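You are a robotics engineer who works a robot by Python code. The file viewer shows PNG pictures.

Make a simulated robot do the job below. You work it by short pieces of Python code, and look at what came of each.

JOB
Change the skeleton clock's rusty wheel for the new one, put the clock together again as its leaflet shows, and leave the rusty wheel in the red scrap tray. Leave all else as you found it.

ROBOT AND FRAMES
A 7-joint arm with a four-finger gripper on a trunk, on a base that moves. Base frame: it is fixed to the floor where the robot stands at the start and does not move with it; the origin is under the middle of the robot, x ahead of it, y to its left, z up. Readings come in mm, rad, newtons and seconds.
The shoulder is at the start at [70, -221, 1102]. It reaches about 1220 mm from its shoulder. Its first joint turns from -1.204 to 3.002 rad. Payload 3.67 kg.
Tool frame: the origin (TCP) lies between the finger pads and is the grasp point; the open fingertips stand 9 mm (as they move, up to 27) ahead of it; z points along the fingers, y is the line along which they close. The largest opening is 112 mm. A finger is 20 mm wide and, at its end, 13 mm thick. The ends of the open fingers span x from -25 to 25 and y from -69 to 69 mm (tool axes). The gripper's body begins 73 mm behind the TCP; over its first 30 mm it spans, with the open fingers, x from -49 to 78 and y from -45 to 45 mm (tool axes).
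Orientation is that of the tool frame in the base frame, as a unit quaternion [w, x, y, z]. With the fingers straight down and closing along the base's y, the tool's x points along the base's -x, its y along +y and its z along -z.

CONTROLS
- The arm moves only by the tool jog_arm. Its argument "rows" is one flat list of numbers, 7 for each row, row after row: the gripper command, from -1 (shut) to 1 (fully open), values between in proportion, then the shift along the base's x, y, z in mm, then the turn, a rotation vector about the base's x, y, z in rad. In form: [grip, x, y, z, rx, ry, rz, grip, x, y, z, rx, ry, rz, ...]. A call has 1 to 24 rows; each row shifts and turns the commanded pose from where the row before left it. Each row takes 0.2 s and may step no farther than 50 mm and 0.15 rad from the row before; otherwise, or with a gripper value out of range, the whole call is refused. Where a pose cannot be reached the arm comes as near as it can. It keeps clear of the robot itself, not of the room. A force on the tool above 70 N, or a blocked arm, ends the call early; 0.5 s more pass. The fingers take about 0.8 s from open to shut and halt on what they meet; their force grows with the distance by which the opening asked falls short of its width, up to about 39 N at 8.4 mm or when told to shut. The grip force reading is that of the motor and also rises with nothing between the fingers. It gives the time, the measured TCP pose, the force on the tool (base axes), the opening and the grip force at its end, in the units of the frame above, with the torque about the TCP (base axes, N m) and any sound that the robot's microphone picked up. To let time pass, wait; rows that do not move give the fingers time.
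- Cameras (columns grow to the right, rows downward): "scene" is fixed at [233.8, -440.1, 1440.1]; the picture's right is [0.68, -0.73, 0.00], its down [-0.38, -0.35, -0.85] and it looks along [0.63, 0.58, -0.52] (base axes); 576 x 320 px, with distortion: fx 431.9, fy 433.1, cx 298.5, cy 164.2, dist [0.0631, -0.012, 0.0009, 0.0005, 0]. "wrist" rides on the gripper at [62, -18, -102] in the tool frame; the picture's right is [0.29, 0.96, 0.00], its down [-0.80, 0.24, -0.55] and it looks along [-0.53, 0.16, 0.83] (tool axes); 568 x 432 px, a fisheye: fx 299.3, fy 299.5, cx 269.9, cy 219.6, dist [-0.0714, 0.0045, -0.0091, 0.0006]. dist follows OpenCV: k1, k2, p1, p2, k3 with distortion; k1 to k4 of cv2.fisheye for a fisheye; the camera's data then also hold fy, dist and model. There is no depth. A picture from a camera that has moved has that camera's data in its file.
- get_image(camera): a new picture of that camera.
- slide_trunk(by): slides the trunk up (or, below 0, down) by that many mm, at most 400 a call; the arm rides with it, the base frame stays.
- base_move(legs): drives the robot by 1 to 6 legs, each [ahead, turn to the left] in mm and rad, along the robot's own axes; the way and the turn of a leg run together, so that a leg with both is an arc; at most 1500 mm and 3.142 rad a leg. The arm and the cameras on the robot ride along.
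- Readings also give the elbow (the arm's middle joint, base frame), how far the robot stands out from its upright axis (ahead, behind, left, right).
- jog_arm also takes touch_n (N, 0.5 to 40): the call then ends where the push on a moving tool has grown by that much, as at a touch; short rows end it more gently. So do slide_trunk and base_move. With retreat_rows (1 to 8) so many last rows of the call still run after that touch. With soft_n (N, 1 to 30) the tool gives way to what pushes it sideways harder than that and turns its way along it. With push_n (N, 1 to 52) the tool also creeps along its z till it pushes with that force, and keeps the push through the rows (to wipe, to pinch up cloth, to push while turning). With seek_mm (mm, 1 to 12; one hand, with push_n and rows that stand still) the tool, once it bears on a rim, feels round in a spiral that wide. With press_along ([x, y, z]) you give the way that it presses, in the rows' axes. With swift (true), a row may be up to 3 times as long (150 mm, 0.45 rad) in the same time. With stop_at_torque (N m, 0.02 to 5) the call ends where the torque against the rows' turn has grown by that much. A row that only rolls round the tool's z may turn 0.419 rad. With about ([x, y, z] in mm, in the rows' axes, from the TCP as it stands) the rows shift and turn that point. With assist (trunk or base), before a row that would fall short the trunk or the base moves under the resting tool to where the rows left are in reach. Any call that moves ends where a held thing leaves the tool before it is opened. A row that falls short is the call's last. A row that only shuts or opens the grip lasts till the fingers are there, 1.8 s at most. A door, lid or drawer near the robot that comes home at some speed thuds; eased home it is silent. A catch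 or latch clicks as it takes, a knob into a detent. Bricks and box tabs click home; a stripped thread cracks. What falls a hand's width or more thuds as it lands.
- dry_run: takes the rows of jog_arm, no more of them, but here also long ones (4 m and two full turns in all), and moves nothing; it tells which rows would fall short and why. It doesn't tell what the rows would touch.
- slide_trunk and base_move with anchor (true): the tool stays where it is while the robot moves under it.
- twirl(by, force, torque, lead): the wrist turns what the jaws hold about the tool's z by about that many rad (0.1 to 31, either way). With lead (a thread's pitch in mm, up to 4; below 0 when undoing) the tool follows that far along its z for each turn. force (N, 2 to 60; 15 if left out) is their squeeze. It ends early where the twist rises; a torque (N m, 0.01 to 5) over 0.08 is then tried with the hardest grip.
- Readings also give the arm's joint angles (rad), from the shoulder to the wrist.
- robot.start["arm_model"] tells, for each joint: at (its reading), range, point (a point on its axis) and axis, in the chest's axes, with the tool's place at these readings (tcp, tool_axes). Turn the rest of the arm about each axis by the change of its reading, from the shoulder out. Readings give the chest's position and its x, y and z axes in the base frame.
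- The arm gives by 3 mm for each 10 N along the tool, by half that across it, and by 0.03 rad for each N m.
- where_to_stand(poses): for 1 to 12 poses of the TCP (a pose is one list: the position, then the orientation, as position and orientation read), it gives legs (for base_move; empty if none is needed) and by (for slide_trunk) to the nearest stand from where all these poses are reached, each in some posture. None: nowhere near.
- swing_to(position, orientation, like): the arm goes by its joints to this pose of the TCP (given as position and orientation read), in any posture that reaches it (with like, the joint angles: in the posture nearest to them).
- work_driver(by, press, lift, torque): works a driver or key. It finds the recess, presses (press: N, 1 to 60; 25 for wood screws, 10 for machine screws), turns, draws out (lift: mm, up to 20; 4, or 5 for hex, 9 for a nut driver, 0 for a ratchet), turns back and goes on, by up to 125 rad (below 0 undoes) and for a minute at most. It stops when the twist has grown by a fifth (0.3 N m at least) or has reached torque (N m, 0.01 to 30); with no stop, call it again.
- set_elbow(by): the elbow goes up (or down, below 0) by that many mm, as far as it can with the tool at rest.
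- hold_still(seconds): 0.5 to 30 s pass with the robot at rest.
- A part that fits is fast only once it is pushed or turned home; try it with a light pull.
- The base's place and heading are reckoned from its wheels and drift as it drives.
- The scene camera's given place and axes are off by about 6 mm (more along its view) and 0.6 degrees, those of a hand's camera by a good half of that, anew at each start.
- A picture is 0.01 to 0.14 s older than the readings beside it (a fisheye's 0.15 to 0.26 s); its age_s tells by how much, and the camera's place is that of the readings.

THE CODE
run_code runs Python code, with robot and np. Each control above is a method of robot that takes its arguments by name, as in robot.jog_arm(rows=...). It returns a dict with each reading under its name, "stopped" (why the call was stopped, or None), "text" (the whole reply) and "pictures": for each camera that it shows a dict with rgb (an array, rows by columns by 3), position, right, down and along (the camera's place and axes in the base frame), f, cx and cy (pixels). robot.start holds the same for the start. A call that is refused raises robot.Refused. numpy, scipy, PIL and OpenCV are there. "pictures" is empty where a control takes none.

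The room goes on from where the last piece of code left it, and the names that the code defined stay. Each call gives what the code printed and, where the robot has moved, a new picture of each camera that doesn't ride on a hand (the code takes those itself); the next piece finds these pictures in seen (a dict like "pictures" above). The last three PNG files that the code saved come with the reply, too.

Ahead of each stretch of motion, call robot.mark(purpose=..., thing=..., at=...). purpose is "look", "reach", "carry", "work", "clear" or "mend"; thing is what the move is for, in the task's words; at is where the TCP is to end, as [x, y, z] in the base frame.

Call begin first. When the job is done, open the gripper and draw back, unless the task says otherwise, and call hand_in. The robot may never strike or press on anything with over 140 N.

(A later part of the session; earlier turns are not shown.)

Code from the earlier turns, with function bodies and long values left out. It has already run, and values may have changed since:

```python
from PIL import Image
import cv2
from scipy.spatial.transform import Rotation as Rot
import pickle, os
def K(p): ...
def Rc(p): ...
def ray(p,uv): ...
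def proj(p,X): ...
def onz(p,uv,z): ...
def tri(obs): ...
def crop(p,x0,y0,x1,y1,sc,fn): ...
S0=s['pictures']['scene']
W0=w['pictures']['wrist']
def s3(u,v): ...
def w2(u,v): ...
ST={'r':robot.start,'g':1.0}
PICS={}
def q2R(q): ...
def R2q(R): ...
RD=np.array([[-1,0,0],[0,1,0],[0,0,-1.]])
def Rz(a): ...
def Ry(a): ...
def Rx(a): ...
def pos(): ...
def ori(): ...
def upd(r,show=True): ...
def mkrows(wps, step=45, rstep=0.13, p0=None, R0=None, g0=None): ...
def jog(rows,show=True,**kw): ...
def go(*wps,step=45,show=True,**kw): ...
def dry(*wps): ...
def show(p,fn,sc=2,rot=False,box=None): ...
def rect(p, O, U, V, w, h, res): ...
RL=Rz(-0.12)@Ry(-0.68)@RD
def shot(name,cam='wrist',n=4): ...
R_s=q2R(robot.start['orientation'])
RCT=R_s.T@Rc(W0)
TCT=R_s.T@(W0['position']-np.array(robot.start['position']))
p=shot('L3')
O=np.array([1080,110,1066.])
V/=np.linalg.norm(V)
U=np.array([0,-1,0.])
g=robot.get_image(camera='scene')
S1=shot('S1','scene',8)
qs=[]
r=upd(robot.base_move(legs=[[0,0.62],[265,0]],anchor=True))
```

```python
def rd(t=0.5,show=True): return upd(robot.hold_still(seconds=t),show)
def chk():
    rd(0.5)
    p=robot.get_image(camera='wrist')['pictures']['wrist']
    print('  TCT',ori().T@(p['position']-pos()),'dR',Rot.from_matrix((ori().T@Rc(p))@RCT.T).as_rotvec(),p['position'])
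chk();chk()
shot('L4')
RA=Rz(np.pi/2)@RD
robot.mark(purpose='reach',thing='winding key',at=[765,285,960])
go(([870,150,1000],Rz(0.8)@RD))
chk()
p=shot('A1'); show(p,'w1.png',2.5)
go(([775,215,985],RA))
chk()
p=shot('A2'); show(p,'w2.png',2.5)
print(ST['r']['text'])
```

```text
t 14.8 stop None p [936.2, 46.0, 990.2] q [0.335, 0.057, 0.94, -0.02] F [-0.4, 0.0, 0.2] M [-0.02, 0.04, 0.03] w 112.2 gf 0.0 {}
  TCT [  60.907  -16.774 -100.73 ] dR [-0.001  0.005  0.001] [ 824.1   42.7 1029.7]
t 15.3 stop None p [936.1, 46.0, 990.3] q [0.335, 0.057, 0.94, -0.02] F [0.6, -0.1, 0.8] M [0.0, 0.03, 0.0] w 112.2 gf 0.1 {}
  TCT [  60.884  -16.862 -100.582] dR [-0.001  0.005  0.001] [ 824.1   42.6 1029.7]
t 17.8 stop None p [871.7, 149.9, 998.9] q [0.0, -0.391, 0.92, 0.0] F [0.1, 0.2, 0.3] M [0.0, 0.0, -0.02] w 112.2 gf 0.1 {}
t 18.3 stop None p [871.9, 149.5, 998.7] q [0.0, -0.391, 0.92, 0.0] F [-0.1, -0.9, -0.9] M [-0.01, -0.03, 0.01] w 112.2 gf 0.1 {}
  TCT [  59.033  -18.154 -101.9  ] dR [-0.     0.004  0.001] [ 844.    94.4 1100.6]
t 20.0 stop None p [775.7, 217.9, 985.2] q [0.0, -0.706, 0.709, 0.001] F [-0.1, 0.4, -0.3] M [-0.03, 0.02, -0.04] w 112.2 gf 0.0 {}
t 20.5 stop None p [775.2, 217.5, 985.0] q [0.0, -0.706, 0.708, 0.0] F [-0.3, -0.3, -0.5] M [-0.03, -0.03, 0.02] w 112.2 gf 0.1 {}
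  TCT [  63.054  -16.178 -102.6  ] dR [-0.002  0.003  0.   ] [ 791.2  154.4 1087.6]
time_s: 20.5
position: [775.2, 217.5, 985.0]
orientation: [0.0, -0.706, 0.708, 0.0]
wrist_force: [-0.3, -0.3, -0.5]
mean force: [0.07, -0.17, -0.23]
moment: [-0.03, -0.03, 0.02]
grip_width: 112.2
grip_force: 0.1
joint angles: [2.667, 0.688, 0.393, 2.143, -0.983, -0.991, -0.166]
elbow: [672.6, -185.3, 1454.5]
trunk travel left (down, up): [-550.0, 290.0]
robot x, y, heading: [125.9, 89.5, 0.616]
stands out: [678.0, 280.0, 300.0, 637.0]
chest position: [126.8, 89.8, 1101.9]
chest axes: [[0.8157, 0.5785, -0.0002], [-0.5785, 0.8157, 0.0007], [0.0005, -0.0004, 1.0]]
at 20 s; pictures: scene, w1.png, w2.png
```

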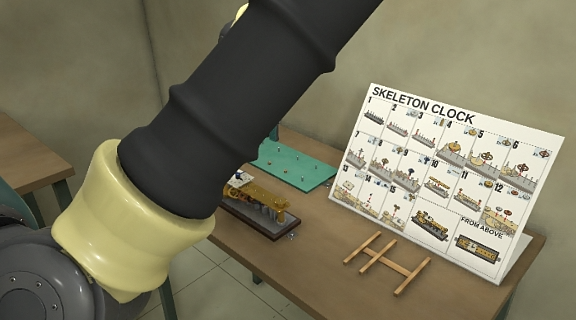

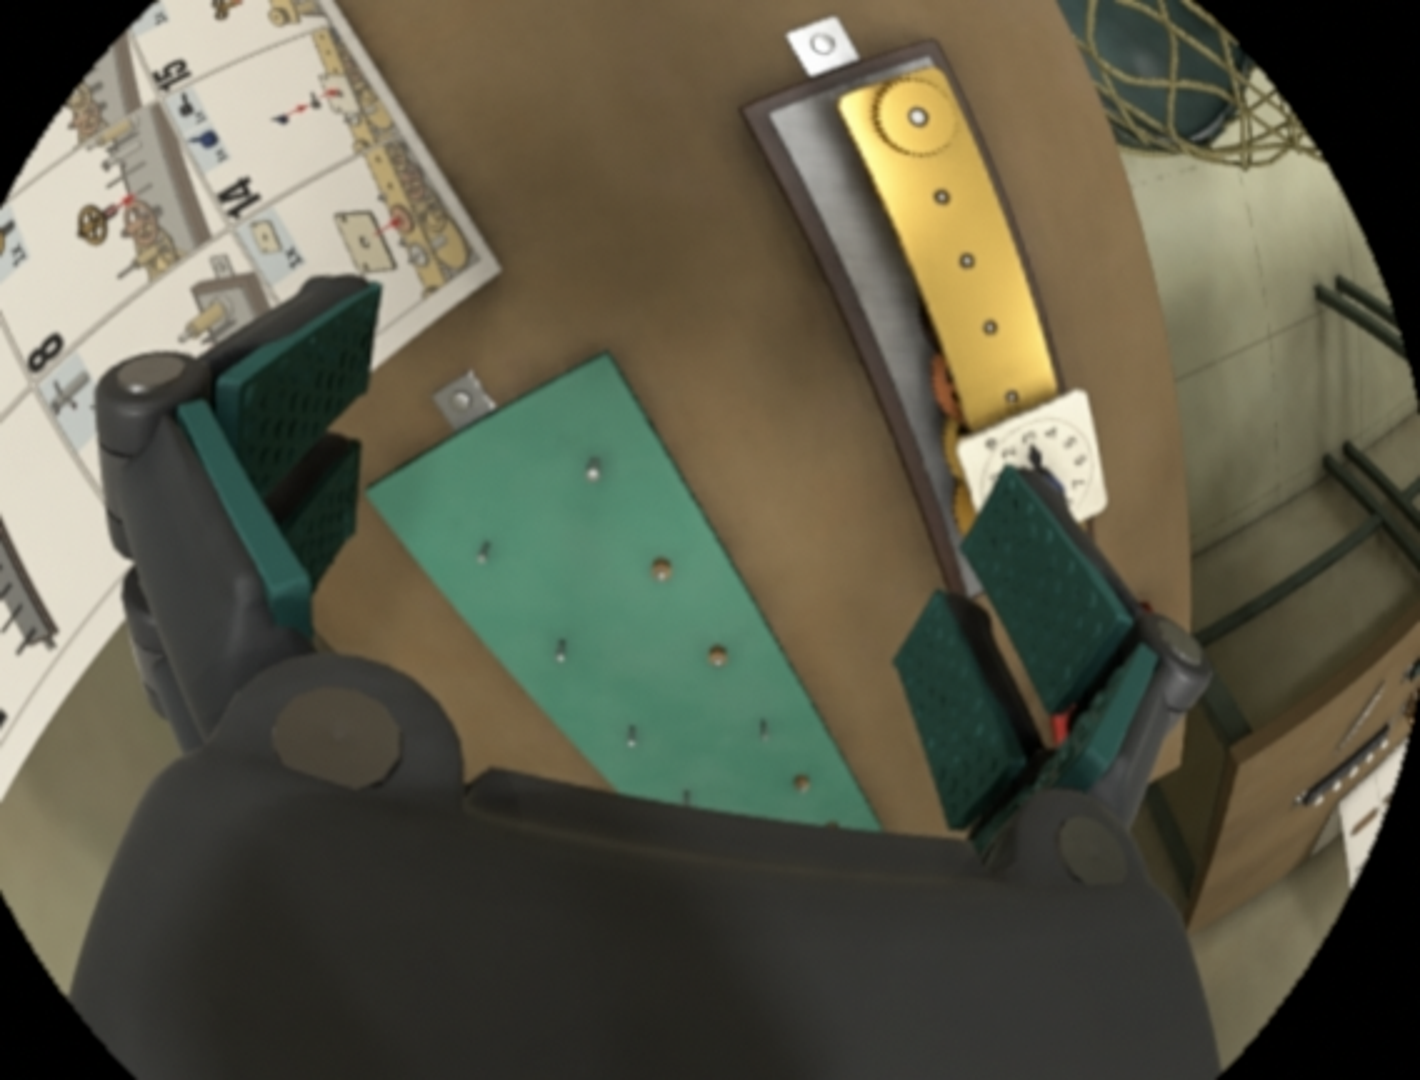

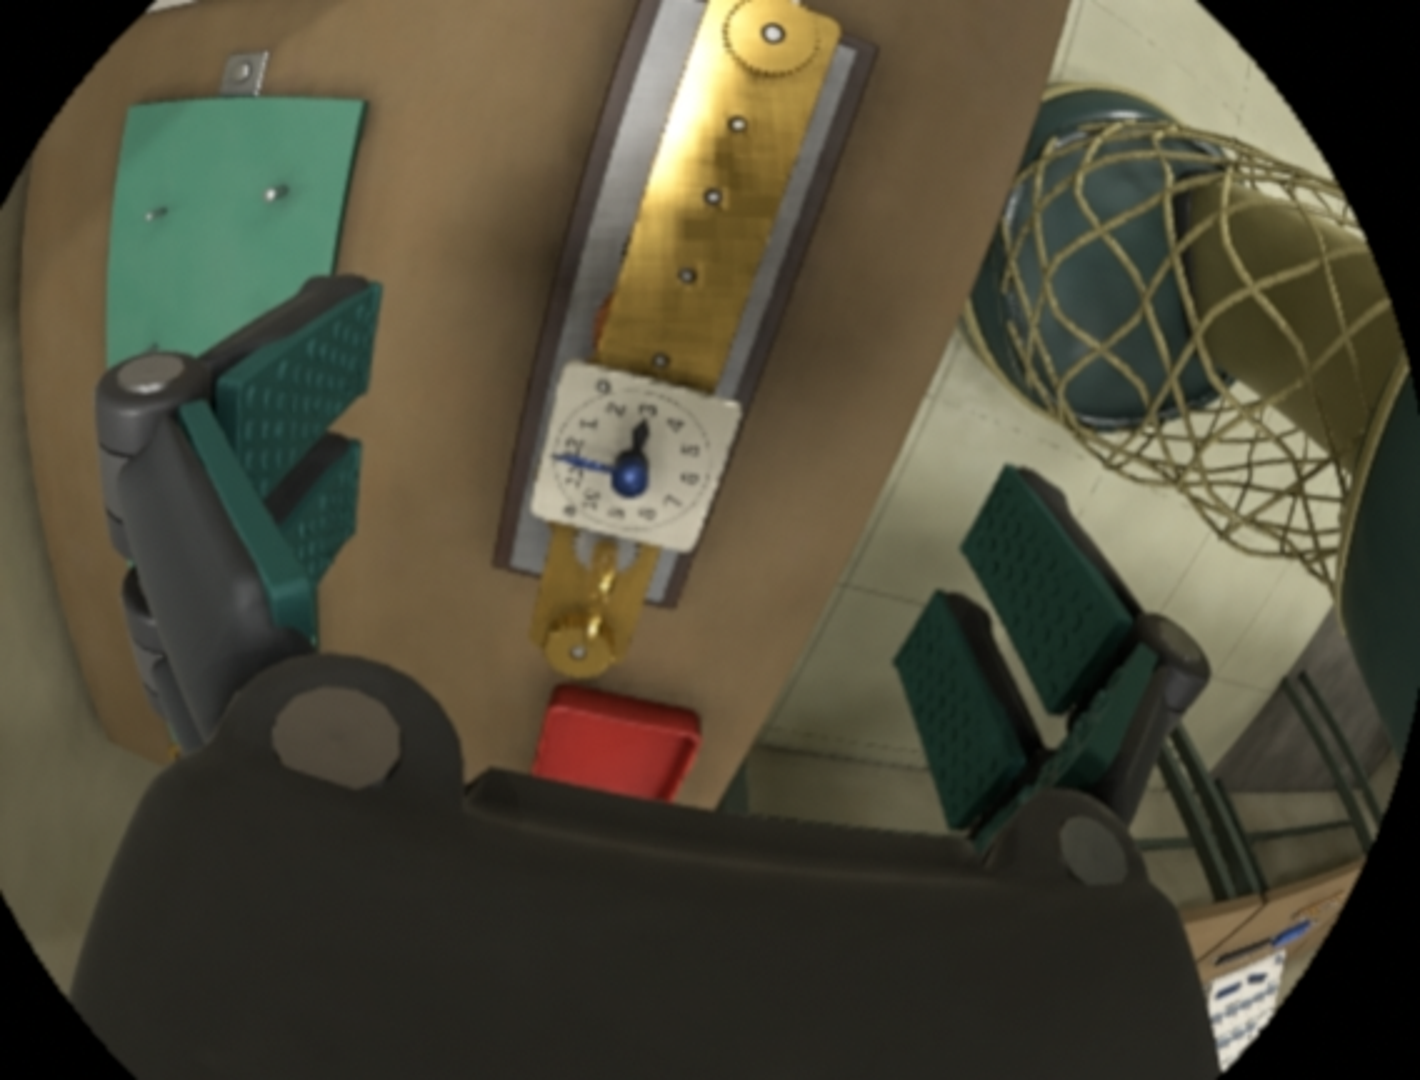

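```python
from PIL import ImageDraw
def sc(u,v,s=2.5): return np.array([(u+.5)/s-.5,(v+.5)/s-.5])
A1,A2=PICS['A1'],PICS['A2']
for n,a,b in [('nutR',(918,117),(773,33)),('pin7',(942,197),(738,124)),('pin9',(968,261),(713,197)),('pin8',(990,327),(687,275)),('pin6',(1012,397),(660,361)),('dialFR',(957,436),(566,361)),('dialNR',(1086,389),(741,402)),('dialhole',(991,443),(603,386)),
  ('matNR',(608,353),(364,101)),('matFR',(367,492),(128,106)),('peg',(593,472),(272,194)),('peg',(483,557),(151,216)),('screw',(462,400),(243,72)),('plNR',(936,41),(878,47))]:
    print(n,tri([(A1,sc(*a)),(A2,sc(*b))]))
def ortho(p,cx,cy,z,half=40,res=10,marks=(),grid=10,hy=None):
    # top view as the robot sees it: +x up, +y left
    hy=hy or half
    im=Image.fromarray(rect(p,[cx+half,cy+hy,z],[0,-1,0],[-1,0,0],2*hy,2*half,res)); d=ImageDraw.Draw(im)
    f=lambda x,y:((cy+hy-y)*res-.5,(cx+half-x)*res-.5)
    if grid:
        for x in np.arange(np.ceil((cx-half)/grid)*grid,cx+half,grid):
            d.text((2,f(x,0)[1]-5),'%d'%x,fill=(0,255,255))
            for y in np.arange(np.ceil((cy-hy)/grid)*grid,cy+hy,grid):
                u,v=f(x,y); d.line([u-2,v,u+2,v],fill=(0,255,255)); d.line([u,v-2,u,v+2],fill=(0,255,255))
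        for y in np.arange(np.ceil((cy-hy)/grid)*grid,cy+hy,grid): d.text((f(0,y)[0]-8,2),'%d'%y,fill=(0,255,255))
    for m in marks:
        u,v=f(m[0],m[1]); r=m[2]*res; d.ellipse([u-r,v-r,u+r,v+r],outline=(255,0,0))
    return im
def cat(ims,fn,vert=False):
    if vert:
        o=Image.new('RGB',(max(i.width for i in ims),sum(i.height for i in ims)));y=0
        for i in ims:o.paste(i,(0,y));y+=i.height
    else:
        o=Image.new('RGB',(sum(i.width for i in ims),max(i.height for i in ims)));x=0
        for i in ims:o.paste(i,(x,0));x+=i.width
    o.save(fn)
show(A2,'w2.png',7,box=(190,130,320,290))
```

```text
nutR (array([774.582, 120.467, 876.396]), [[0.8, -1.2], [-1.7, 0.5]])
pin7 (array([774.175, 150.808, 862.796]), [[0.7, -1.1], [-1.5, 0.5]])
pin9 (array([774.002, 175.384, 862.864]), [[0.5, -0.9], [-1.2, 0.5]])
pin8 (array([773.94 , 201.937, 861.51 ]), [[0.4, -0.9], [-1.1, 0.5]])
pin6 (array([773.678, 231.919, 861.198]), [[0.3, -0.8], [-0.9, 0.5]])
dialFR (array([801.423, 237.576, 864.304]), [[-0.3, 0.9], [0.9, -0.6]])
dialNR (array([747.419, 232.473, 876.021]), [[0.3, -0.7], [-0.9, 0.4]])
dialhole (array([789.016, 242.662, 867.808]), [[0.3, -0.7], [-0.8, 0.4]])
matNR (array([913.447, 168.882, 805.384]), [[0.1, -0.4], [-0.4, 0.3]])
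matFR (array([1045.277,  168.851,  813.891]), [[-0.0, 0.1], [0.0, -0.0]])
peg (array([943.797, 210.995, 814.551]), [[0.1, -0.4], [-0.4, 0.3]])
peg (array([1012.236,  224.129,  817.073]), [[0.1, -0.3], [-0.2, 0.2]])
screw (array([982.419, 157.023, 800.846]), [[0.1, -0.5], [-0.4, 0.3]])
plNR (array([731.372,  99.588, 810.242]), [[0.7, -1.0], [-1.4, 0.3]])
at 20 s; pictures: w2.png
```

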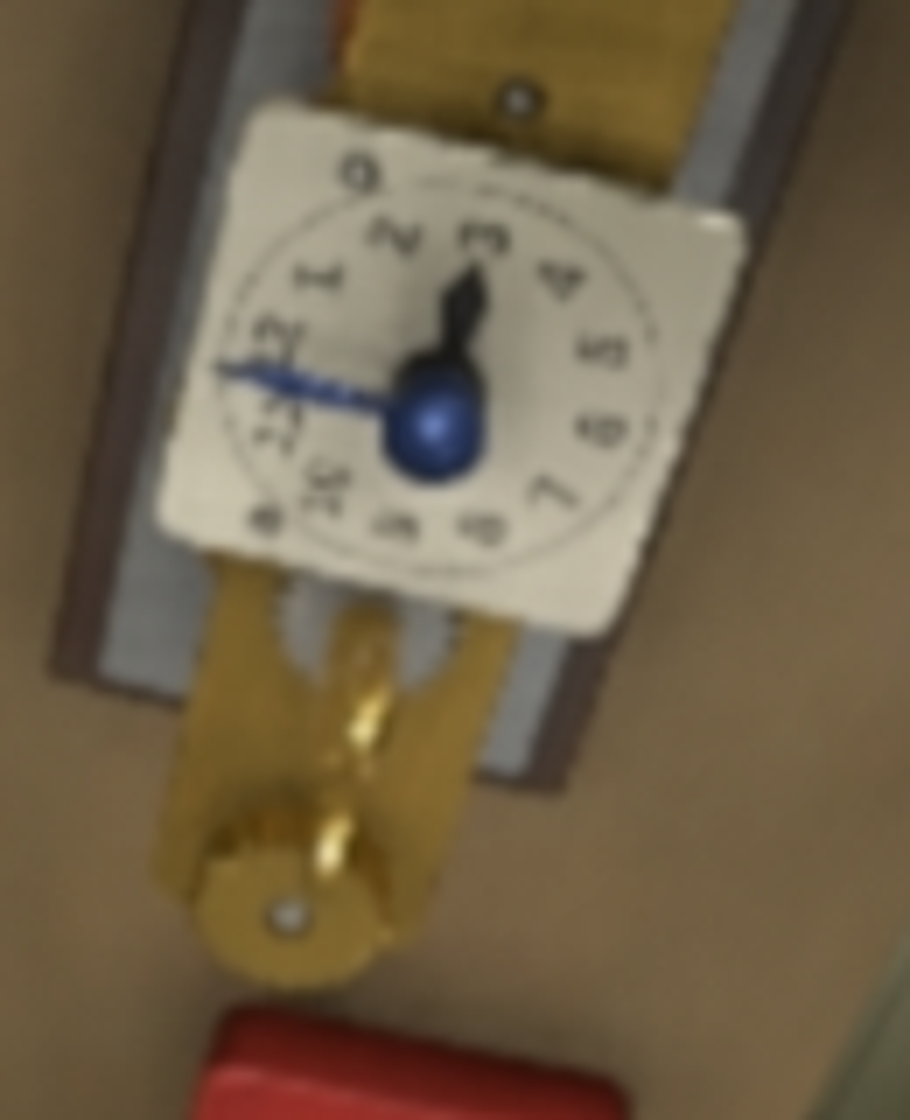

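```python
TCT0=np.array([62,-18,-102.])
_r=np.array([0.29,0.957,0.0]);_a=np.array([-0.53,0.16,0.83])
# mean of the camera axes in the tool frame, from the readings so far
RCT0=Rot.from_rotvec([-0.0008,0.003,0.0005]).as_matrix()@RCT
U_,_,Vt_=np.linalg.svd(RCT0);RCT0=U_@Vt_
print(RCT0)
def toolcam(p,Rt=None,Tt=None):
    Rt=RCT0 if Rt is None else Rt; Tt=TCT0 if Tt is None else Tt
    q=dict(p);q['position']=Tt;q['right'],q['down'],q['along']=Rt.T;return q
T=toolcam(A2)
for sy in(-1,1):
    for x in (25,5,-5,-25): print(sy,x,(proj(T,[x,sy*56.1,9])+.5)*2.5)
med=np.mean([PICS[n]['rgb'].astype(float) for n in ['A1','A2','L3','L2','L1','L4']],0)
med=np.clip((med/255)**0.6*255*1.2,0,255).astype(np.uint8)
q=dict(A2);q['rgb']=med
cat([Image.fromarray(med).crop((100,100,180,240)).resize((640,1120),Image.BICUBIC),Image.fromarray(med).crop((345,170,455,310)).resize((880,1120),Image.BICUBIC)],'w1.png')
# scene: heights
def s7(u,v): return np.array([185+(u+.5)/7-.5,105+(v+.5)/7-.5])
for n,a,z in [('nutR',(667,668),876),('pin7',(604,661),862),('pin9',(549,631),862),('pin8',(493,599),862),('pin6',(436,566),862),('nutL',(222,417),876),('peg',(822,504),816),('peg',(917,420),817)]:
    print(n,onz(S1,s7(*a),z))
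for z in (890,895,900,905,910,915): print(z,onz(S1,s7(277,378),z),onz(S1,s7(312,400),z),onz(S1,s7(371,482),z-15))
```

```text
[[ 0.289 -0.797 -0.531]
 [ 0.957  0.241  0.16 ]
 [-0.    -0.555  0.832]]
-1 25 [381.065 292.152]
-1 5 [365.787 401.793]
-1 -5 [360.69  452.161]
-1 -25 [354.46  542.767]
1 25 [1008.193  471.482]
1 5 [960.73  558.937]
1 -5 [937.516 599.111]
1 -25 [893.292 671.663]
nutR [773.872 115.004 876.   ]
pin7 [776.141 146.491 862.   ]
pin9 [775.513 171.783 862.   ]
pin8 [775.436 198.929 862.   ]
pin6 [775.535 227.642 862.   ]
nutL [773.484 338.865 876.   ]
peg [945.35  204.801 816.   ]
peg [1014.564  217.102  817.   ]
890 [789.954 326.426 890.   ] [788.669 305.477 890.   ] [782.41  268.035 875.   ]
895 [784.899 319.458 895.   ] [783.625 298.701 895.   ] [777.556 261.77  880.   ]
900 [779.844 312.491 900.   ] [778.582 291.924 900.   ] [772.702 255.504 885.   ]
905 [774.789 305.524 905.   ] [773.539 285.147 905.   ] [767.848 249.239 890.   ]
910 [769.734 298.557 910.   ] [768.495 278.37  910.   ] [762.993 242.973 895.   ]
915 [764.679 291.59  915.   ] [763.452 271.594 915.   ] [758.139 236.708 900.   ]
at 20 s; pictures: w1.png
```

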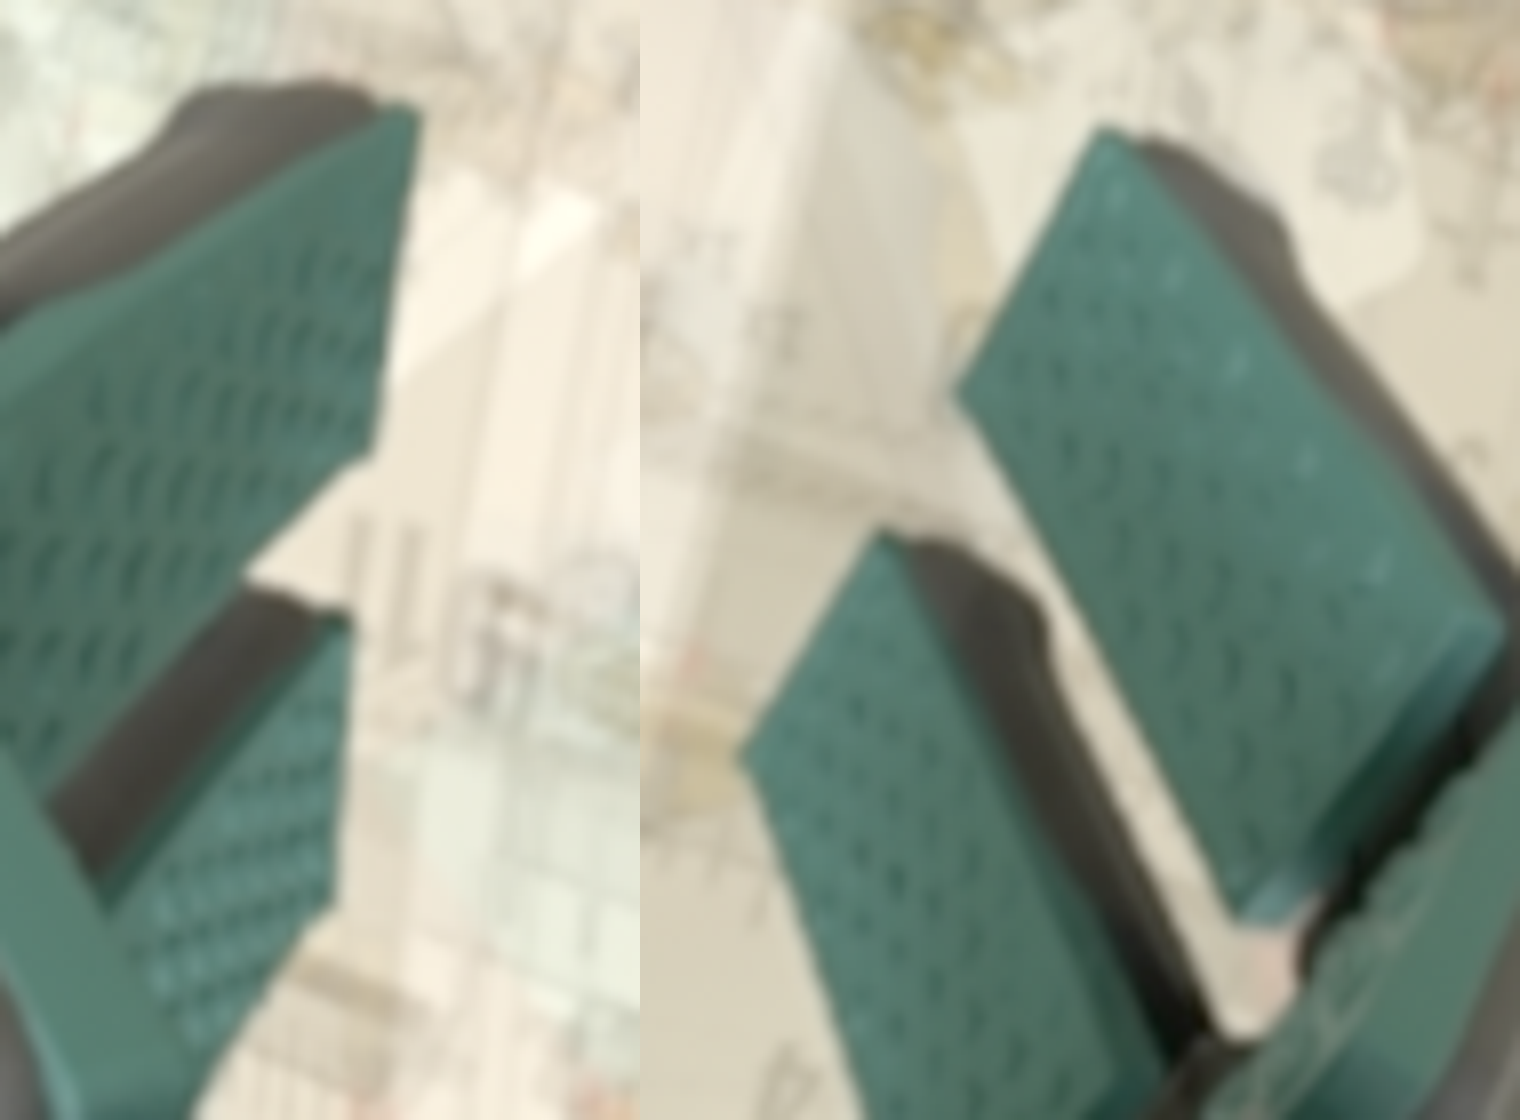

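```python
show(A1,'w1.png',8,box=(175,170,350,335))
show(S1,'s.png',12,box=(200,112,340,195))
for n,a,z in [('n1',(822,530),805),('n2',(703,468),805),('n3',(591,412),805),('n4',(485,360),805),('n5',(385,308),805),('n6',(291,262),805),('n7',(202,217),805),('f1',(917,446),805),('f2',(787,383),805),('f3',(657,326),805),('f4',(545,272),805),('f5',(437,222),805),('f6',(330,172),805)]:
    print(n,onz(S1,s7(*a),z))
```

```text
n1 [944.531 203.992 805.   ]
n2 [945.292 267.892 805.   ]
n3 [944.8   330.645 805.   ]
n4 [943.766 393.001 805.   ]
n5 [944.426 457.125 805.   ]
n6 [943.405 518.817 805.   ]
n7 [943.267 581.395 805.   ]
f1 [1014.646  216.847  805.   ]
f2 [1015.363  288.006  805.   ]
f3 [1012.492  360.647  805.   ]
f4 [1012.91   430.313  805.   ]
f5 [1012.008  500.205  805.   ]
f6 [1011.368  573.969  805.   ]
at 20 s; pictures: w1.png, s.png
```

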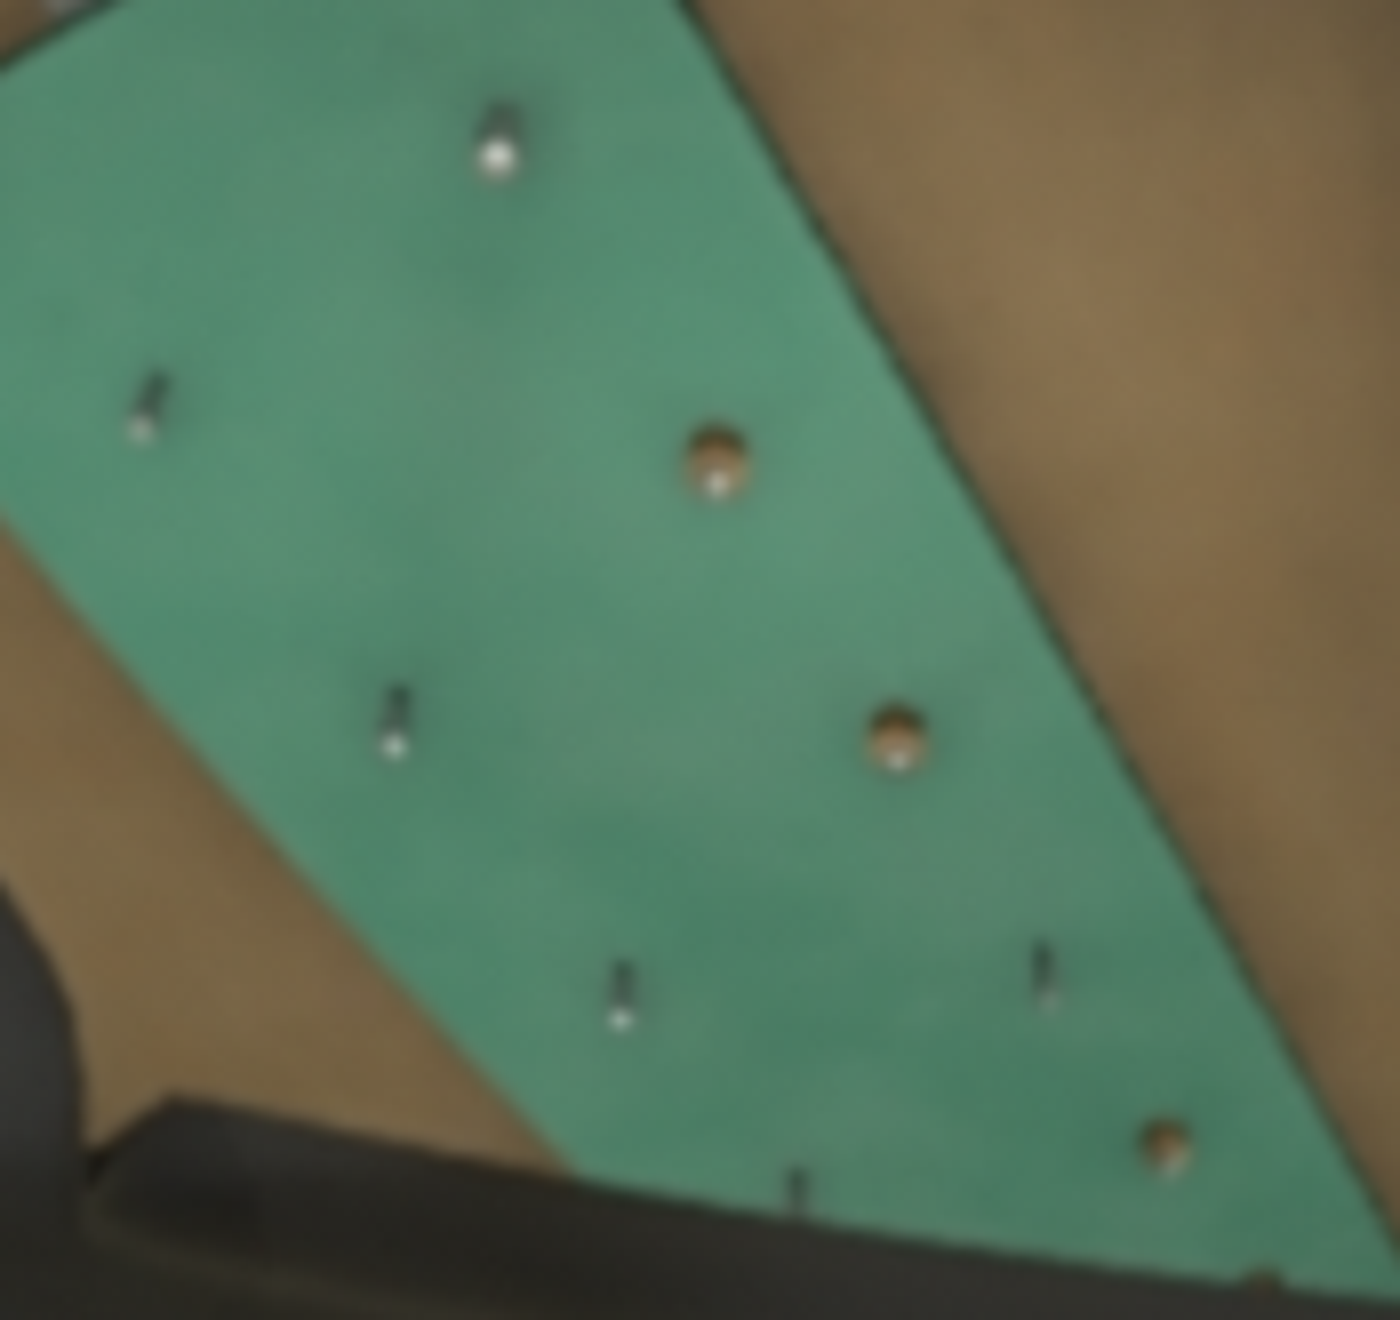

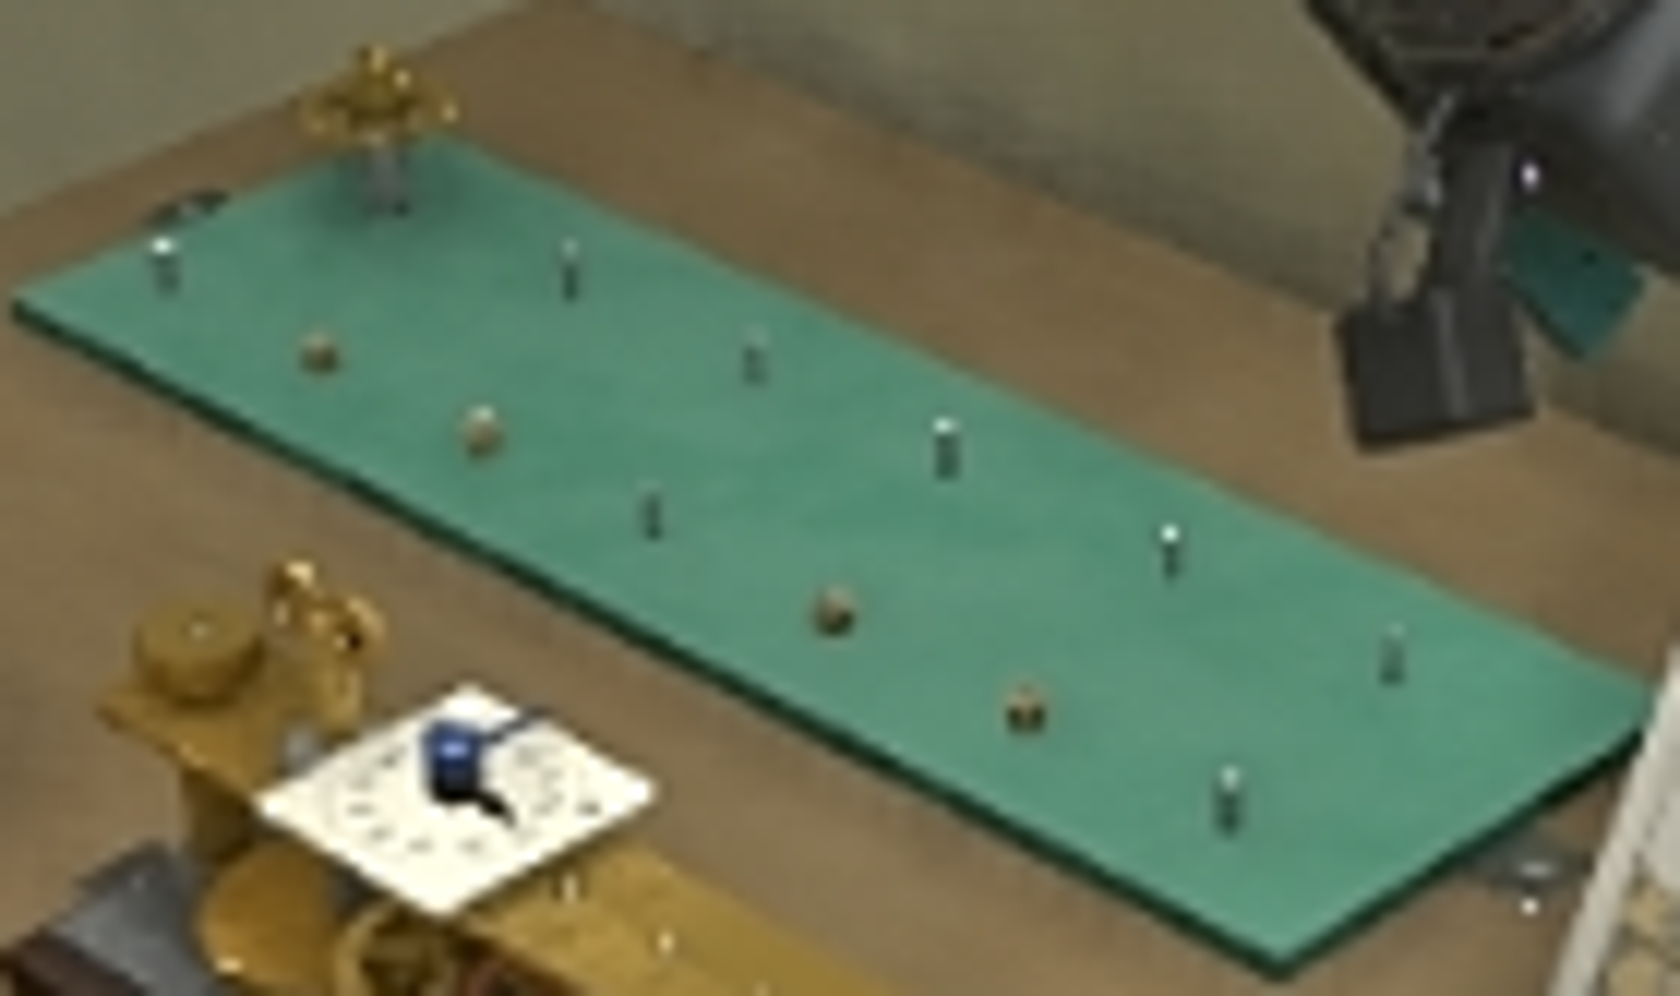

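```python
def G(w): return float(np.clip(-1+2*w/112.2,-1,1))
def look(name,n=4):
    rd(0.5,False)
    p=shot(name,n=n); p['rpos']=pos(); p['rR']=ori(); p['w']=ST['r']['grip_width']; p['cmd']=CMD['p'].copy(); p['cmdR']=CMD['R'].copy();p['ja']=ST['r']['joint angles']
    p['R']=Rc(p)@RCT0.T; p['tcp']=p['position']-p['R']@TCT0
    print(name,'read',p['rpos'],'cam',p['tcp'],'cmd',p['cmd'],'w',p['w'],'gf',ST['r']['grip_force'],'F',ST['r'].get('mean force'),'dR',Rot.from_matrix(p['rR']@CMD['R'].T).as_rotvec(),Rot.from_matrix(p['R']@CMD['R'].T).as_rotvec())
    pickle.dump(PICS,open('pics.pkl','wb')); return p
CMD={'p':np.array([774.2,216.7,985.4]),'R':RA.copy()}
def go(*wps,step=45,show=True,**kw):
    rows=mkrows(wps,step,p0=CMD['p'],R0=CMD['R'])
    r=jog(rows,show,**kw)
    if r['stopped']:
        CMD['p']=pos(); CMD['R']=ori(); print(r['text'])
    else:
        CMD['p']=np.array(wps[-1][0],float)
        for wp in wps:
            if len(wp)>1 and wp[1] is not None: CMD['R']=wp[1].copy()
    return r
for n,rp in [('A1',[871.9,149.5,998.7]),('A2',[775.2,217.5,985.0])]:
    p=PICS[n];p['rpos']=np.array(rp);p['R']=Rc(p)@RCT0.T; p['tcp']=p['position']-p['R']@TCT0;p['w']=112.2
PICS['A1']['rR']=q2R([0,-.391,.92,0]);PICS['A2']['rR']=q2R([0,-.706,.708,0])
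robot.mark(purpose='reach',thing='winding key',at=[773.5,300,915])
go(([773.5,299,945],RA,G(36)),step=25)
p=look('K1'); show(p,'w1.png',2.5); show(p,'w2.png',6,box=(190,60,350,260))
```

```text
t 21.7 stop None p [773.8, 297.0, 943.8] q [-0.002, -0.706, 0.709, -0.001] F [-0.4, -0.7, 0.2] M [0.01, 0.0, 0.0] w 36.4 gf 0.1 {}
K1 read [773.8 297.4 943.8] cam [773.079 298.675 945.25 ] cmd [773.5 299.  945. ] w 36.4 gf 0.1 F [0.32, -0.04, -0.11] dR [0.    0.003 0.   ] [-0.001  0.001 -0.004]
at 22 s; pictures: scene, w1.png, w2.png
```

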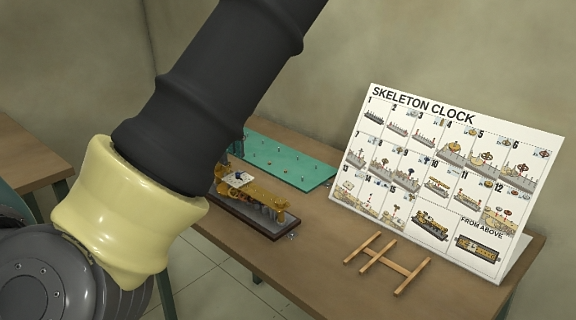

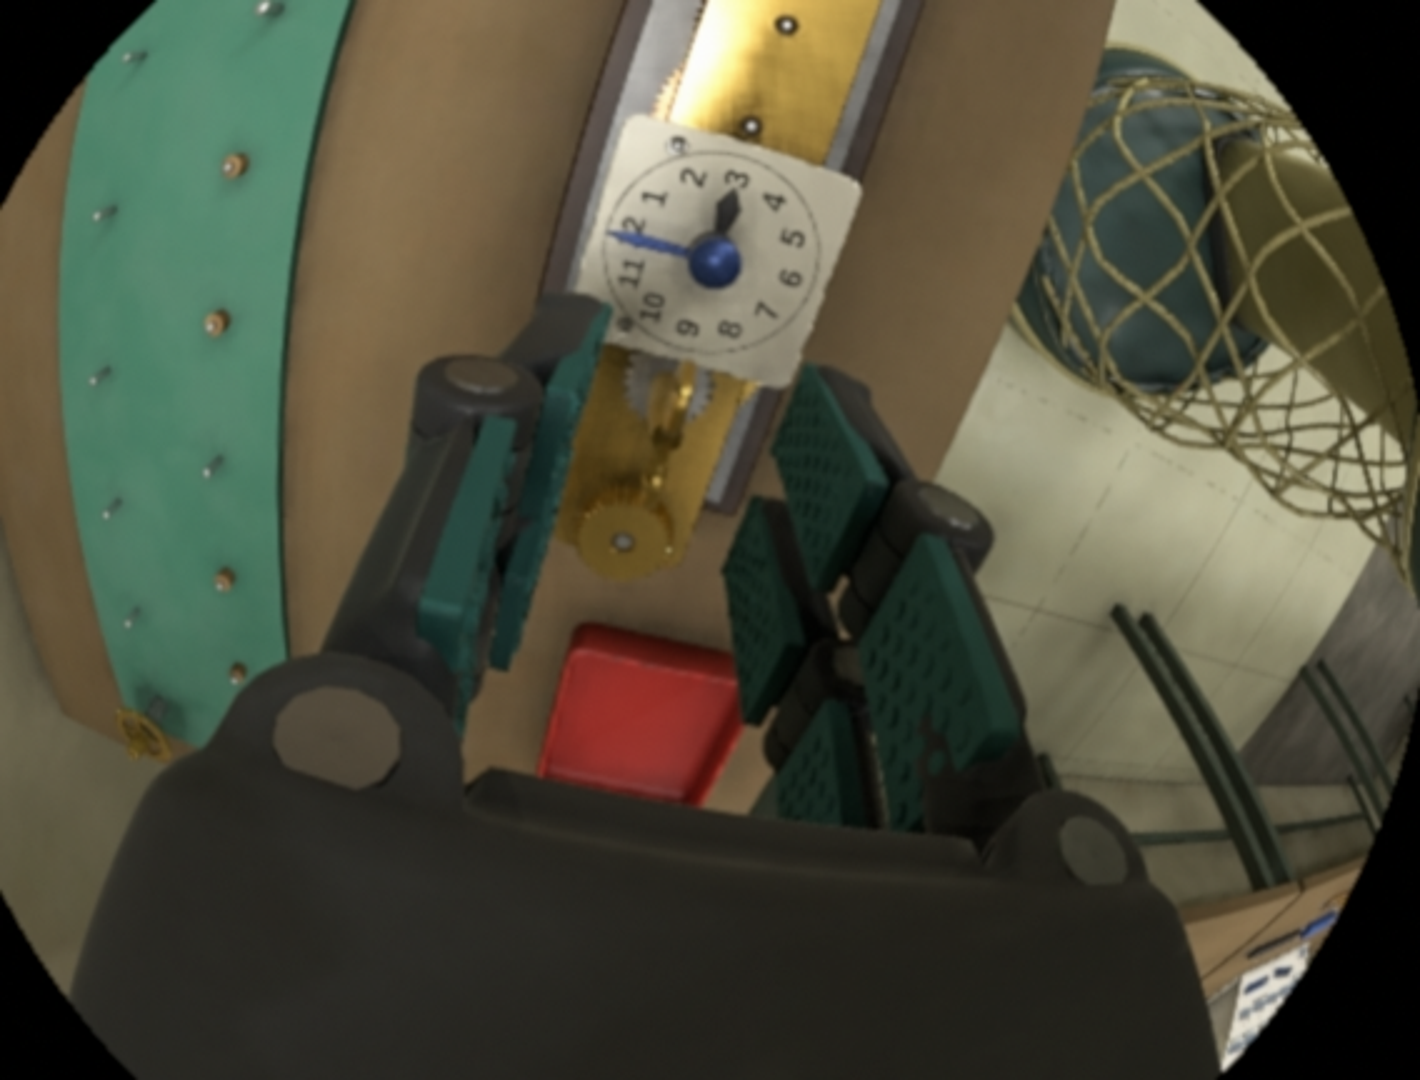

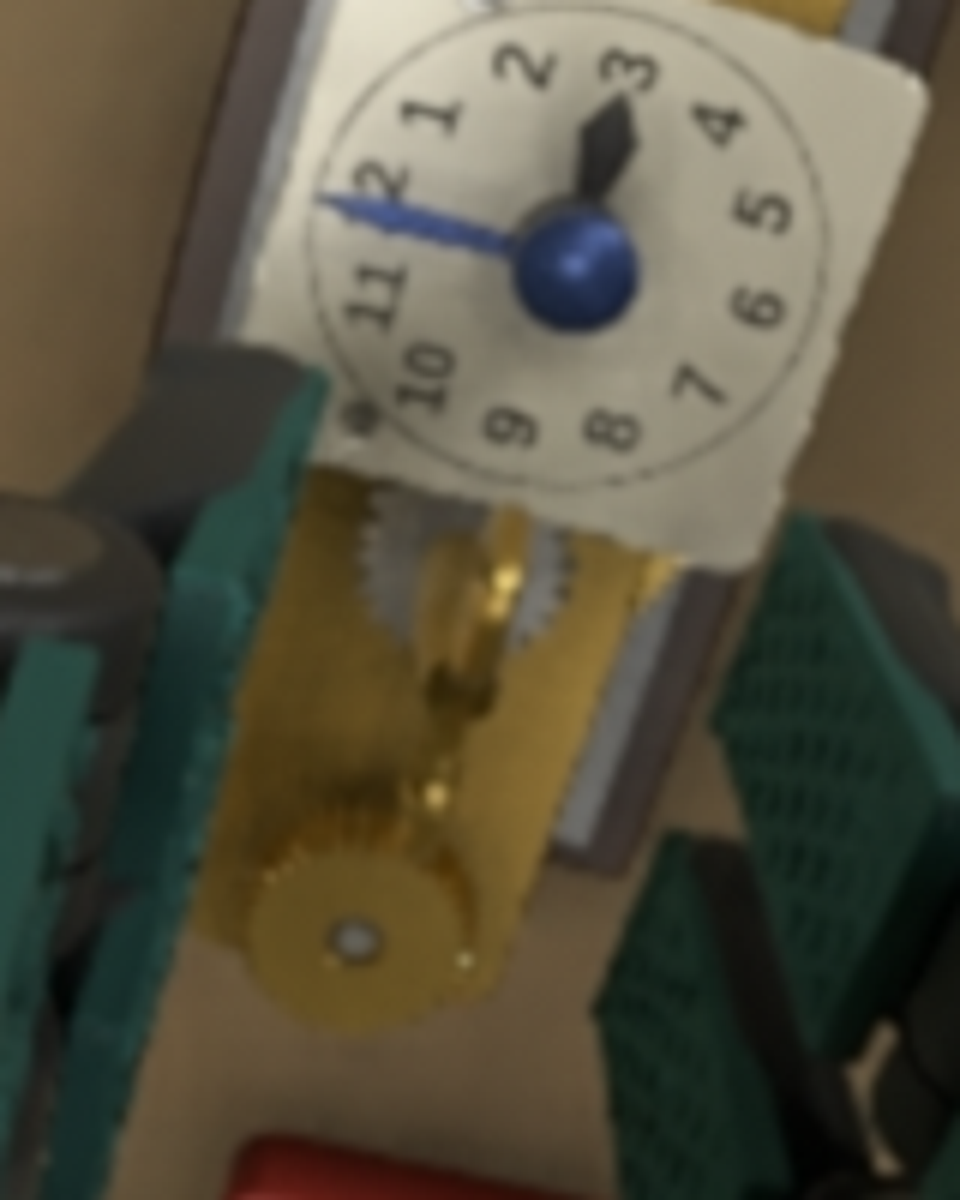

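```python
from scipy.optimize import least_squares
from scipy.sparse import lil_matrix
HE=np.zeros(6)   # hand-eye correction: translation (tool), rotation (tool)
POSE={}          # name -> (tcp,R) refined
LM={}            # name -> dict(X, ref=(pic,uv), r)
OBS={}           # (pic,lm) -> (uv,sigma)
FOBS=[]          # (width, [x,sy], uv)
EXT={}
def he(h=None):
    h=HE if h is None else h
    return Rot.from_rotvec(h[3:]).as_matrix()@RCT0, TCT0+h[:3]
def prior(n):
    p=PICS[n]; P=[p['tcp'],p['rpos']]
    return np.mean(P,0), Rot.from_matrix([p['R'],p['rR']]).mean().as_matrix()
def mkcam(p,t,R,h=None):
    Rt,Tt=he(h); q=dict(p); q['position']=t+R@Tt; q['right'],q['down'],q['along']=(R@Rt).T; return q
def cam(n):
    t,R=POSE[n] if n in POSE else prior(n); return mkcam(PICS[n],t,R)
def tcam(n): return mkcam(PICS[n],np.zeros(3),np.eye(3))
def addlm(name,pic,uv,z,r=4,sig=0.3):
    LM[name]=dict(X=onz(cam(pic),uv,z),ref=(pic,np.array(uv,float)),r=r,on=True,z0=z); OBS[(pic,name)]=(np.array(uv,float),sig)
def opatch(c,X,half,res):
    return rect(c,[X[0]+half,X[1]+half,X[2]],[0,-1,0],[-1,0,0],2*half,2*half,res).astype(np.float32)
def match(name,pic,search=4,res=5,ref=None):
    L=LM[name]; rp,ruv=ref or L['ref']; cr=cam(rp); c=cam(pic)
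    Xr=onz(cr,ruv,L['X'][2]); uv=proj(c,L['X'])
    if not(8<uv[0]<560 and 6<uv[1]<330) or np.hypot(uv[0]-270,uv[1]-220)>300: return None
    T=opatch(cr,Xr,L['r'],res); S=opatch(c,L['X'],L['r']+search,res)
    m=cv2.matchTemplate(S,T,cv2.TM_CCOEFF_NORMED); i,j=np.unravel_index(m.argmax(),m.shape)
    if i in(0,m.shape[0]-1) or j in(0,m.shape[1]-1): return None
    di=.5*(m[i-1,j]-m[i+1,j])/(m[i-1,j]-2*m[i,j]+m[i+1,j]); dj=.5*(m[i,j-1]-m[i,j+1])/(m[i,j-1]-2*m[i,j]+m[i,j+1])
    d=np.array([search-(i+di)/res,search-(j+dj)/res,0])
    return proj(c,L['X']+d),float(m[i,j]),d[:2]
def automatch(pic,names=None,thr=0.85,search=4,verbose=True):
    out=[]
    for nme in names or LM:
        L=LM[nme]
        if not L['on'] or L['ref'][0]==pic or L['r']==0: continue
        m=match(nme,pic,search)
        if m and m[1]>thr: OBS[(pic,nme)]=(m[0],0.35); out.append('%s %.2f %s'%(nme,m[1],np.round(m[2],1)))
        elif (pic,nme) in OBS and OBS[(pic,nme)][1]==0.35: del OBS[(pic,nme)]
    if verbose: print(pic,'; '.join(out))
def BA(verbose=True):
    global HE
    pics=sorted({k[0] for k in OBS}); lms=sorted({k[1] for k in OBS}); ws=sorted({f[0] for f in FOBS})
    pr={n:prior(n) for n in pics}
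    x0=[HE]
    for n in pics:
        t,R=POSE.get(n,pr[n]); x0.append(np.r_[t-pr[n][0],Rot.from_matrix(R@pr[n][1].T).as_rotvec()])
    x0+= [LM[l]['X'] for l in lms]; x0.append([EXT.get(w,20) for w in ws]); x0=np.concatenate(x0)
    iL=6+6*len(pics); iW=iL+3*len(lms); li={l:i for i,l in enumerate(lms)}
    by={n:[k[1] for k in OBS if k[0]==n] for n in pics}
    U={n:np.array([OBS[(n,l)][0] for l in by[n]]) for n in pics}; SG={n:np.array([OBS[(n,l)][1] for l in by[n]]) for n in pics}
    z0=np.array([LM[l]['z0'] for l in lms]); zs=np.array([LM[l].get('zs',5) for l in lms])
    P0=PICS[pics[0]]
    def res(x,raw=False):
        h=x[:6]; X=x[iL:iW].reshape(-1,3); out=[h[:3]/2.5,h[3:]/0.006]; rr={}
        for i,n in enumerate(pics):
            d=x[6+6*i:12+6*i]; c=mkcam(PICS[n],pr[n][0]+d[:3],Rot.from_rotvec(d[3:]).as_matrix()@pr[n][1],h)
            e=np.atleast_2d(proj(c,X[[li[l] for l in by[n]]]))-U[n]; rr[n]=e
            e=e/SG[n][:,None]; nr=np.linalg.norm(e,axis=1,keepdims=True)+1e-9
            e=e/nr*np.sqrt(4*np.log1p(nr**2/4))
            out+=[d[:3]/0.8,d[3:]/0.002,e.ravel()]
        c=mkcam(P0,np.zeros(3),np.eye(3),h)
        if FOBS:
            e=proj(c,[[f[1][0],f[1][1]*f[0]/2,x[iW+ws.index(f[0])]] for f in FOBS])-np.array([f[2] for f in FOBS]); rr['F']=e; out.append(e.ravel()/0.6)
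            if 112.2 in ws: out.append([(x[iW+ws.index(112.2)]-9)/0.5])
        out.append((X[:,2]-z0)/zs)
        return rr if raw else np.concatenate(out)
    sc_=np.ones(len(x0)); sc_[3:6]=0.003
    for i in range(len(pics)): sc_[9+6*i:12+6*i]=0.003
    s=least_squares(res,x0,x_scale=sc_,max_nfev=30); x=s.x; HE=x[:6].copy()
    for i,n in enumerate(pics):
        d=x[6+6*i:12+6*i]; POSE[n]=(pr[n][0]+d[:3],Rot.from_rotvec(d[3:]).as_matrix()@pr[n][1])
    for l in lms: LM[l]['X']=x[iL+3*li[l]:iL+3*li[l]+3].copy()
    for i,w in enumerate(ws): EXT[w]=x[iW+i]
    rr=res(x,True)
    print('HE',HE[:3],HE[3:]*1000,'EXT',{k:round(float(v),1) for k,v in EXT.items()})
    if verbose:
        for i,n in enumerate(pics): print(n,POSE[n][0],'d',x[6+6*i:9+6*i],x[9+6*i:12+6*i]*1000,'n',len(by[n]),'rms %.2f'%np.sqrt((rr[n]**2).mean()),[(l,np.round(e,1).tolist()) for l,e in zip(by[n],rr[n]) if np.hypot(*e)>1.0])
        if FOBS: print('F rms',np.sqrt((rr['F']**2).mean()))
def lms(pref=''):
    for l in LM:
        if l.startswith(pref): print(l,np.round(LM[l]['X'],2),sum(1 for k in OBS if k[1]==l),end=' | ')
    print()
def cr(x0,y0,s): return lambda u,v: np.array([x0+(u+.5)/s-.5,y0+(v+.5)/s-.5])
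for xy,uv in zip([(25,-1),(5,-1),(-5,-1),(-25,-1),(25,1),(5,1),(-5,1),(-25,1)],[(152.3,113.6),(146.4,156.4),(144.3,177.3),(141.6,212.7),(402.1,185.2),(383.6,218.7),(374.6,235.8),(356.8,264.2)]): FOBS.append((112.2,xy,uv))
f=cr(190,60,6)
for xy,uv in [((25,-1),f(331,376)),((25,1),f(792,513)),((5,1),f(710,722)),((-5,1),f(670,831)),((-25,1),f(592,1012))]: FOBS.append((36.4,xy,uv))
for n,uv in [('d3',(630,72)),('d5',(765,212)),('d7',(700,388)),('d8',(612,430)),('d10',(425,380)),('d1',(432,115)),('d2',(525,65)),('d4',(720,122))]: addlm(n,'K1',f(*uv),871,3.6)
addlm('nutL','K1',f(355,940),876,4)
addlm('dialNR','K1',f(925,85),871,3)
for n,uv,z in [('nutR',(773,33),876),('pin7',(738,124),862),('pin9',(713,197),862),('pin8',(687,275),862),('pin6',(660,361),862)]: addlm(n,'A2',sc(*uv),z,3.6)
for n,uv,z,r_ in [('matNR',(608,353),805,8),('matFR',(367,492),805,8),('screwM',(462,400),802,6),('screwC',(822,43),802,6),('plFR',(768,113),815,5),('plNR',(931,57),815,4)]: addlm(n,'A1',sc(*uv),z,r_)
for n,uv in [('n2',(234,166)),('n3',(217,323)),('n5',(225,579)),('n6',(238,673))]: addlm(n,'K1',sc(*uv),809,7)
for it in range(2):
    for pn in ['A1','A2','K1']: automatch(pn,search=5,thr=0.8,verbose=it==1)
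    BA(it==1)
lms()
```

```text
HE [-0.527  0.112 -0.971] [-1.978 -4.691  1.066] EXT {36.4: 26.4, 112.2: 9.0}
A1 d3 0.88 [ 0.  -0.1]; d5 0.84 [-0.2 -0. ]; d7 0.88 [-0.  -0.1]; d2 0.85 [-0.1 -0. ]; d4 0.92 [ 0.  -0.1]; dialNR 0.96 [0.  0.2]; nutR 0.96 [0.1 0.1]
A2 d3 0.90 [-0.1  0.1]; d5 0.92 [ 0. -0.]; d7 0.92 [0.1 0.1]; d8 0.90 [-0.1  0. ]; d1 0.92 [-0.1  0. ]; d2 0.91 [-0.  0.]; d4 0.96 [0.1 0. ]; nutL 0.80 [ 0. -0.]; dialNR 0.96 [ 1. -1.]; matNR 0.88 [0.  0.1]; screwM 0.96 [-0.1  0.1]; plNR 0.98 [-0.  0.]
K1 pin8 0.81 [0. 0.]; pin6 0.89 [-0. -0.]
HE [-0.523  0.115 -0.973] [-1.959 -4.717  1.075] EXT {36.4: 26.4, 112.2: 9.0}
A1 [872.457 150.423 998.989] d [-0.511 -0.035  0.376] [ 0.155  0.82  -0.452] n 13 rms 0.06 []
A2 [774.189 217.054 985.293] d [-0.041  0.06  -0.029] [-0.039 -0.126  0.556] n 17 rms 0.28 [('dialNR', [0.8, 1.4])]
K1 [773.991 298.013 944.174] d [ 0.552 -0.025 -0.351] [ 0.147 -0.347  0.409] n 16 rms 0.03 []
F rms 0.4840097812221782
d3 [773.49 247.3  871.71] 3 | d5 [756.37 256.84 871.51] 3 | d7 [756.49 276.83 871.36] 3 | d8 [763.49 284.02 871.08] 2 | d10 [783.23 284.37 871.  ] 1 | d1 [790.35 257.27 871.33] 2 | d2 [783.29 249.69 871.63] 3 | d4 [763.6  249.41 871.32] 3 | nutL [773.26 348.24 876.33] 2 | dialNR [745.4  238.28 870.28] 3 | nutR [774.11 121.73 876.32] 2 | pin7 [773.61 152.17 862.  ] 1 | pin9 [773.65 177.07 862.  ] 1 | pin8 [773.77 203.45 862.47] 2 | pin6 [773.7  233.15 863.18] 2 | matNR [913.73 170.9  804.46] 2 | matFR [1052.17  172.38  805.  ] 1 | screwM [983.41 158.9  799.92] 2 | screwC [774.89  87.86 802.  ] 1 | plFR [810.42 107.2  815.  ] 1 | plNR [737.86 107.52 813.25] 2 | n2 [944.11 276.85 809.  ] 1 | n3 [943.68 340.06 809.  ] 1 | n5 [942.88 466.21 809.  ] 1 | n6 [942.76 530.13 809.  ] 1 |
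at 22 s; pictures: none, as the robot has not moved
```

```python
c=cam('K1')
cat([ortho(c,773.5,305,866,25,10,hy=30),ortho(c,773.5,305,899,25,10,hy=30),ortho(cam('A2'),773.5,305,899,25,10,hy=30)],'w1.png')
cat([ortho(c,773.5,267,871.4,35,10,hy=35),ortho(c,773.5,267,885,35,10,hy=35)],'w2.png')
```

```text
at 22 s; pictures: w1.png, w2.png
```

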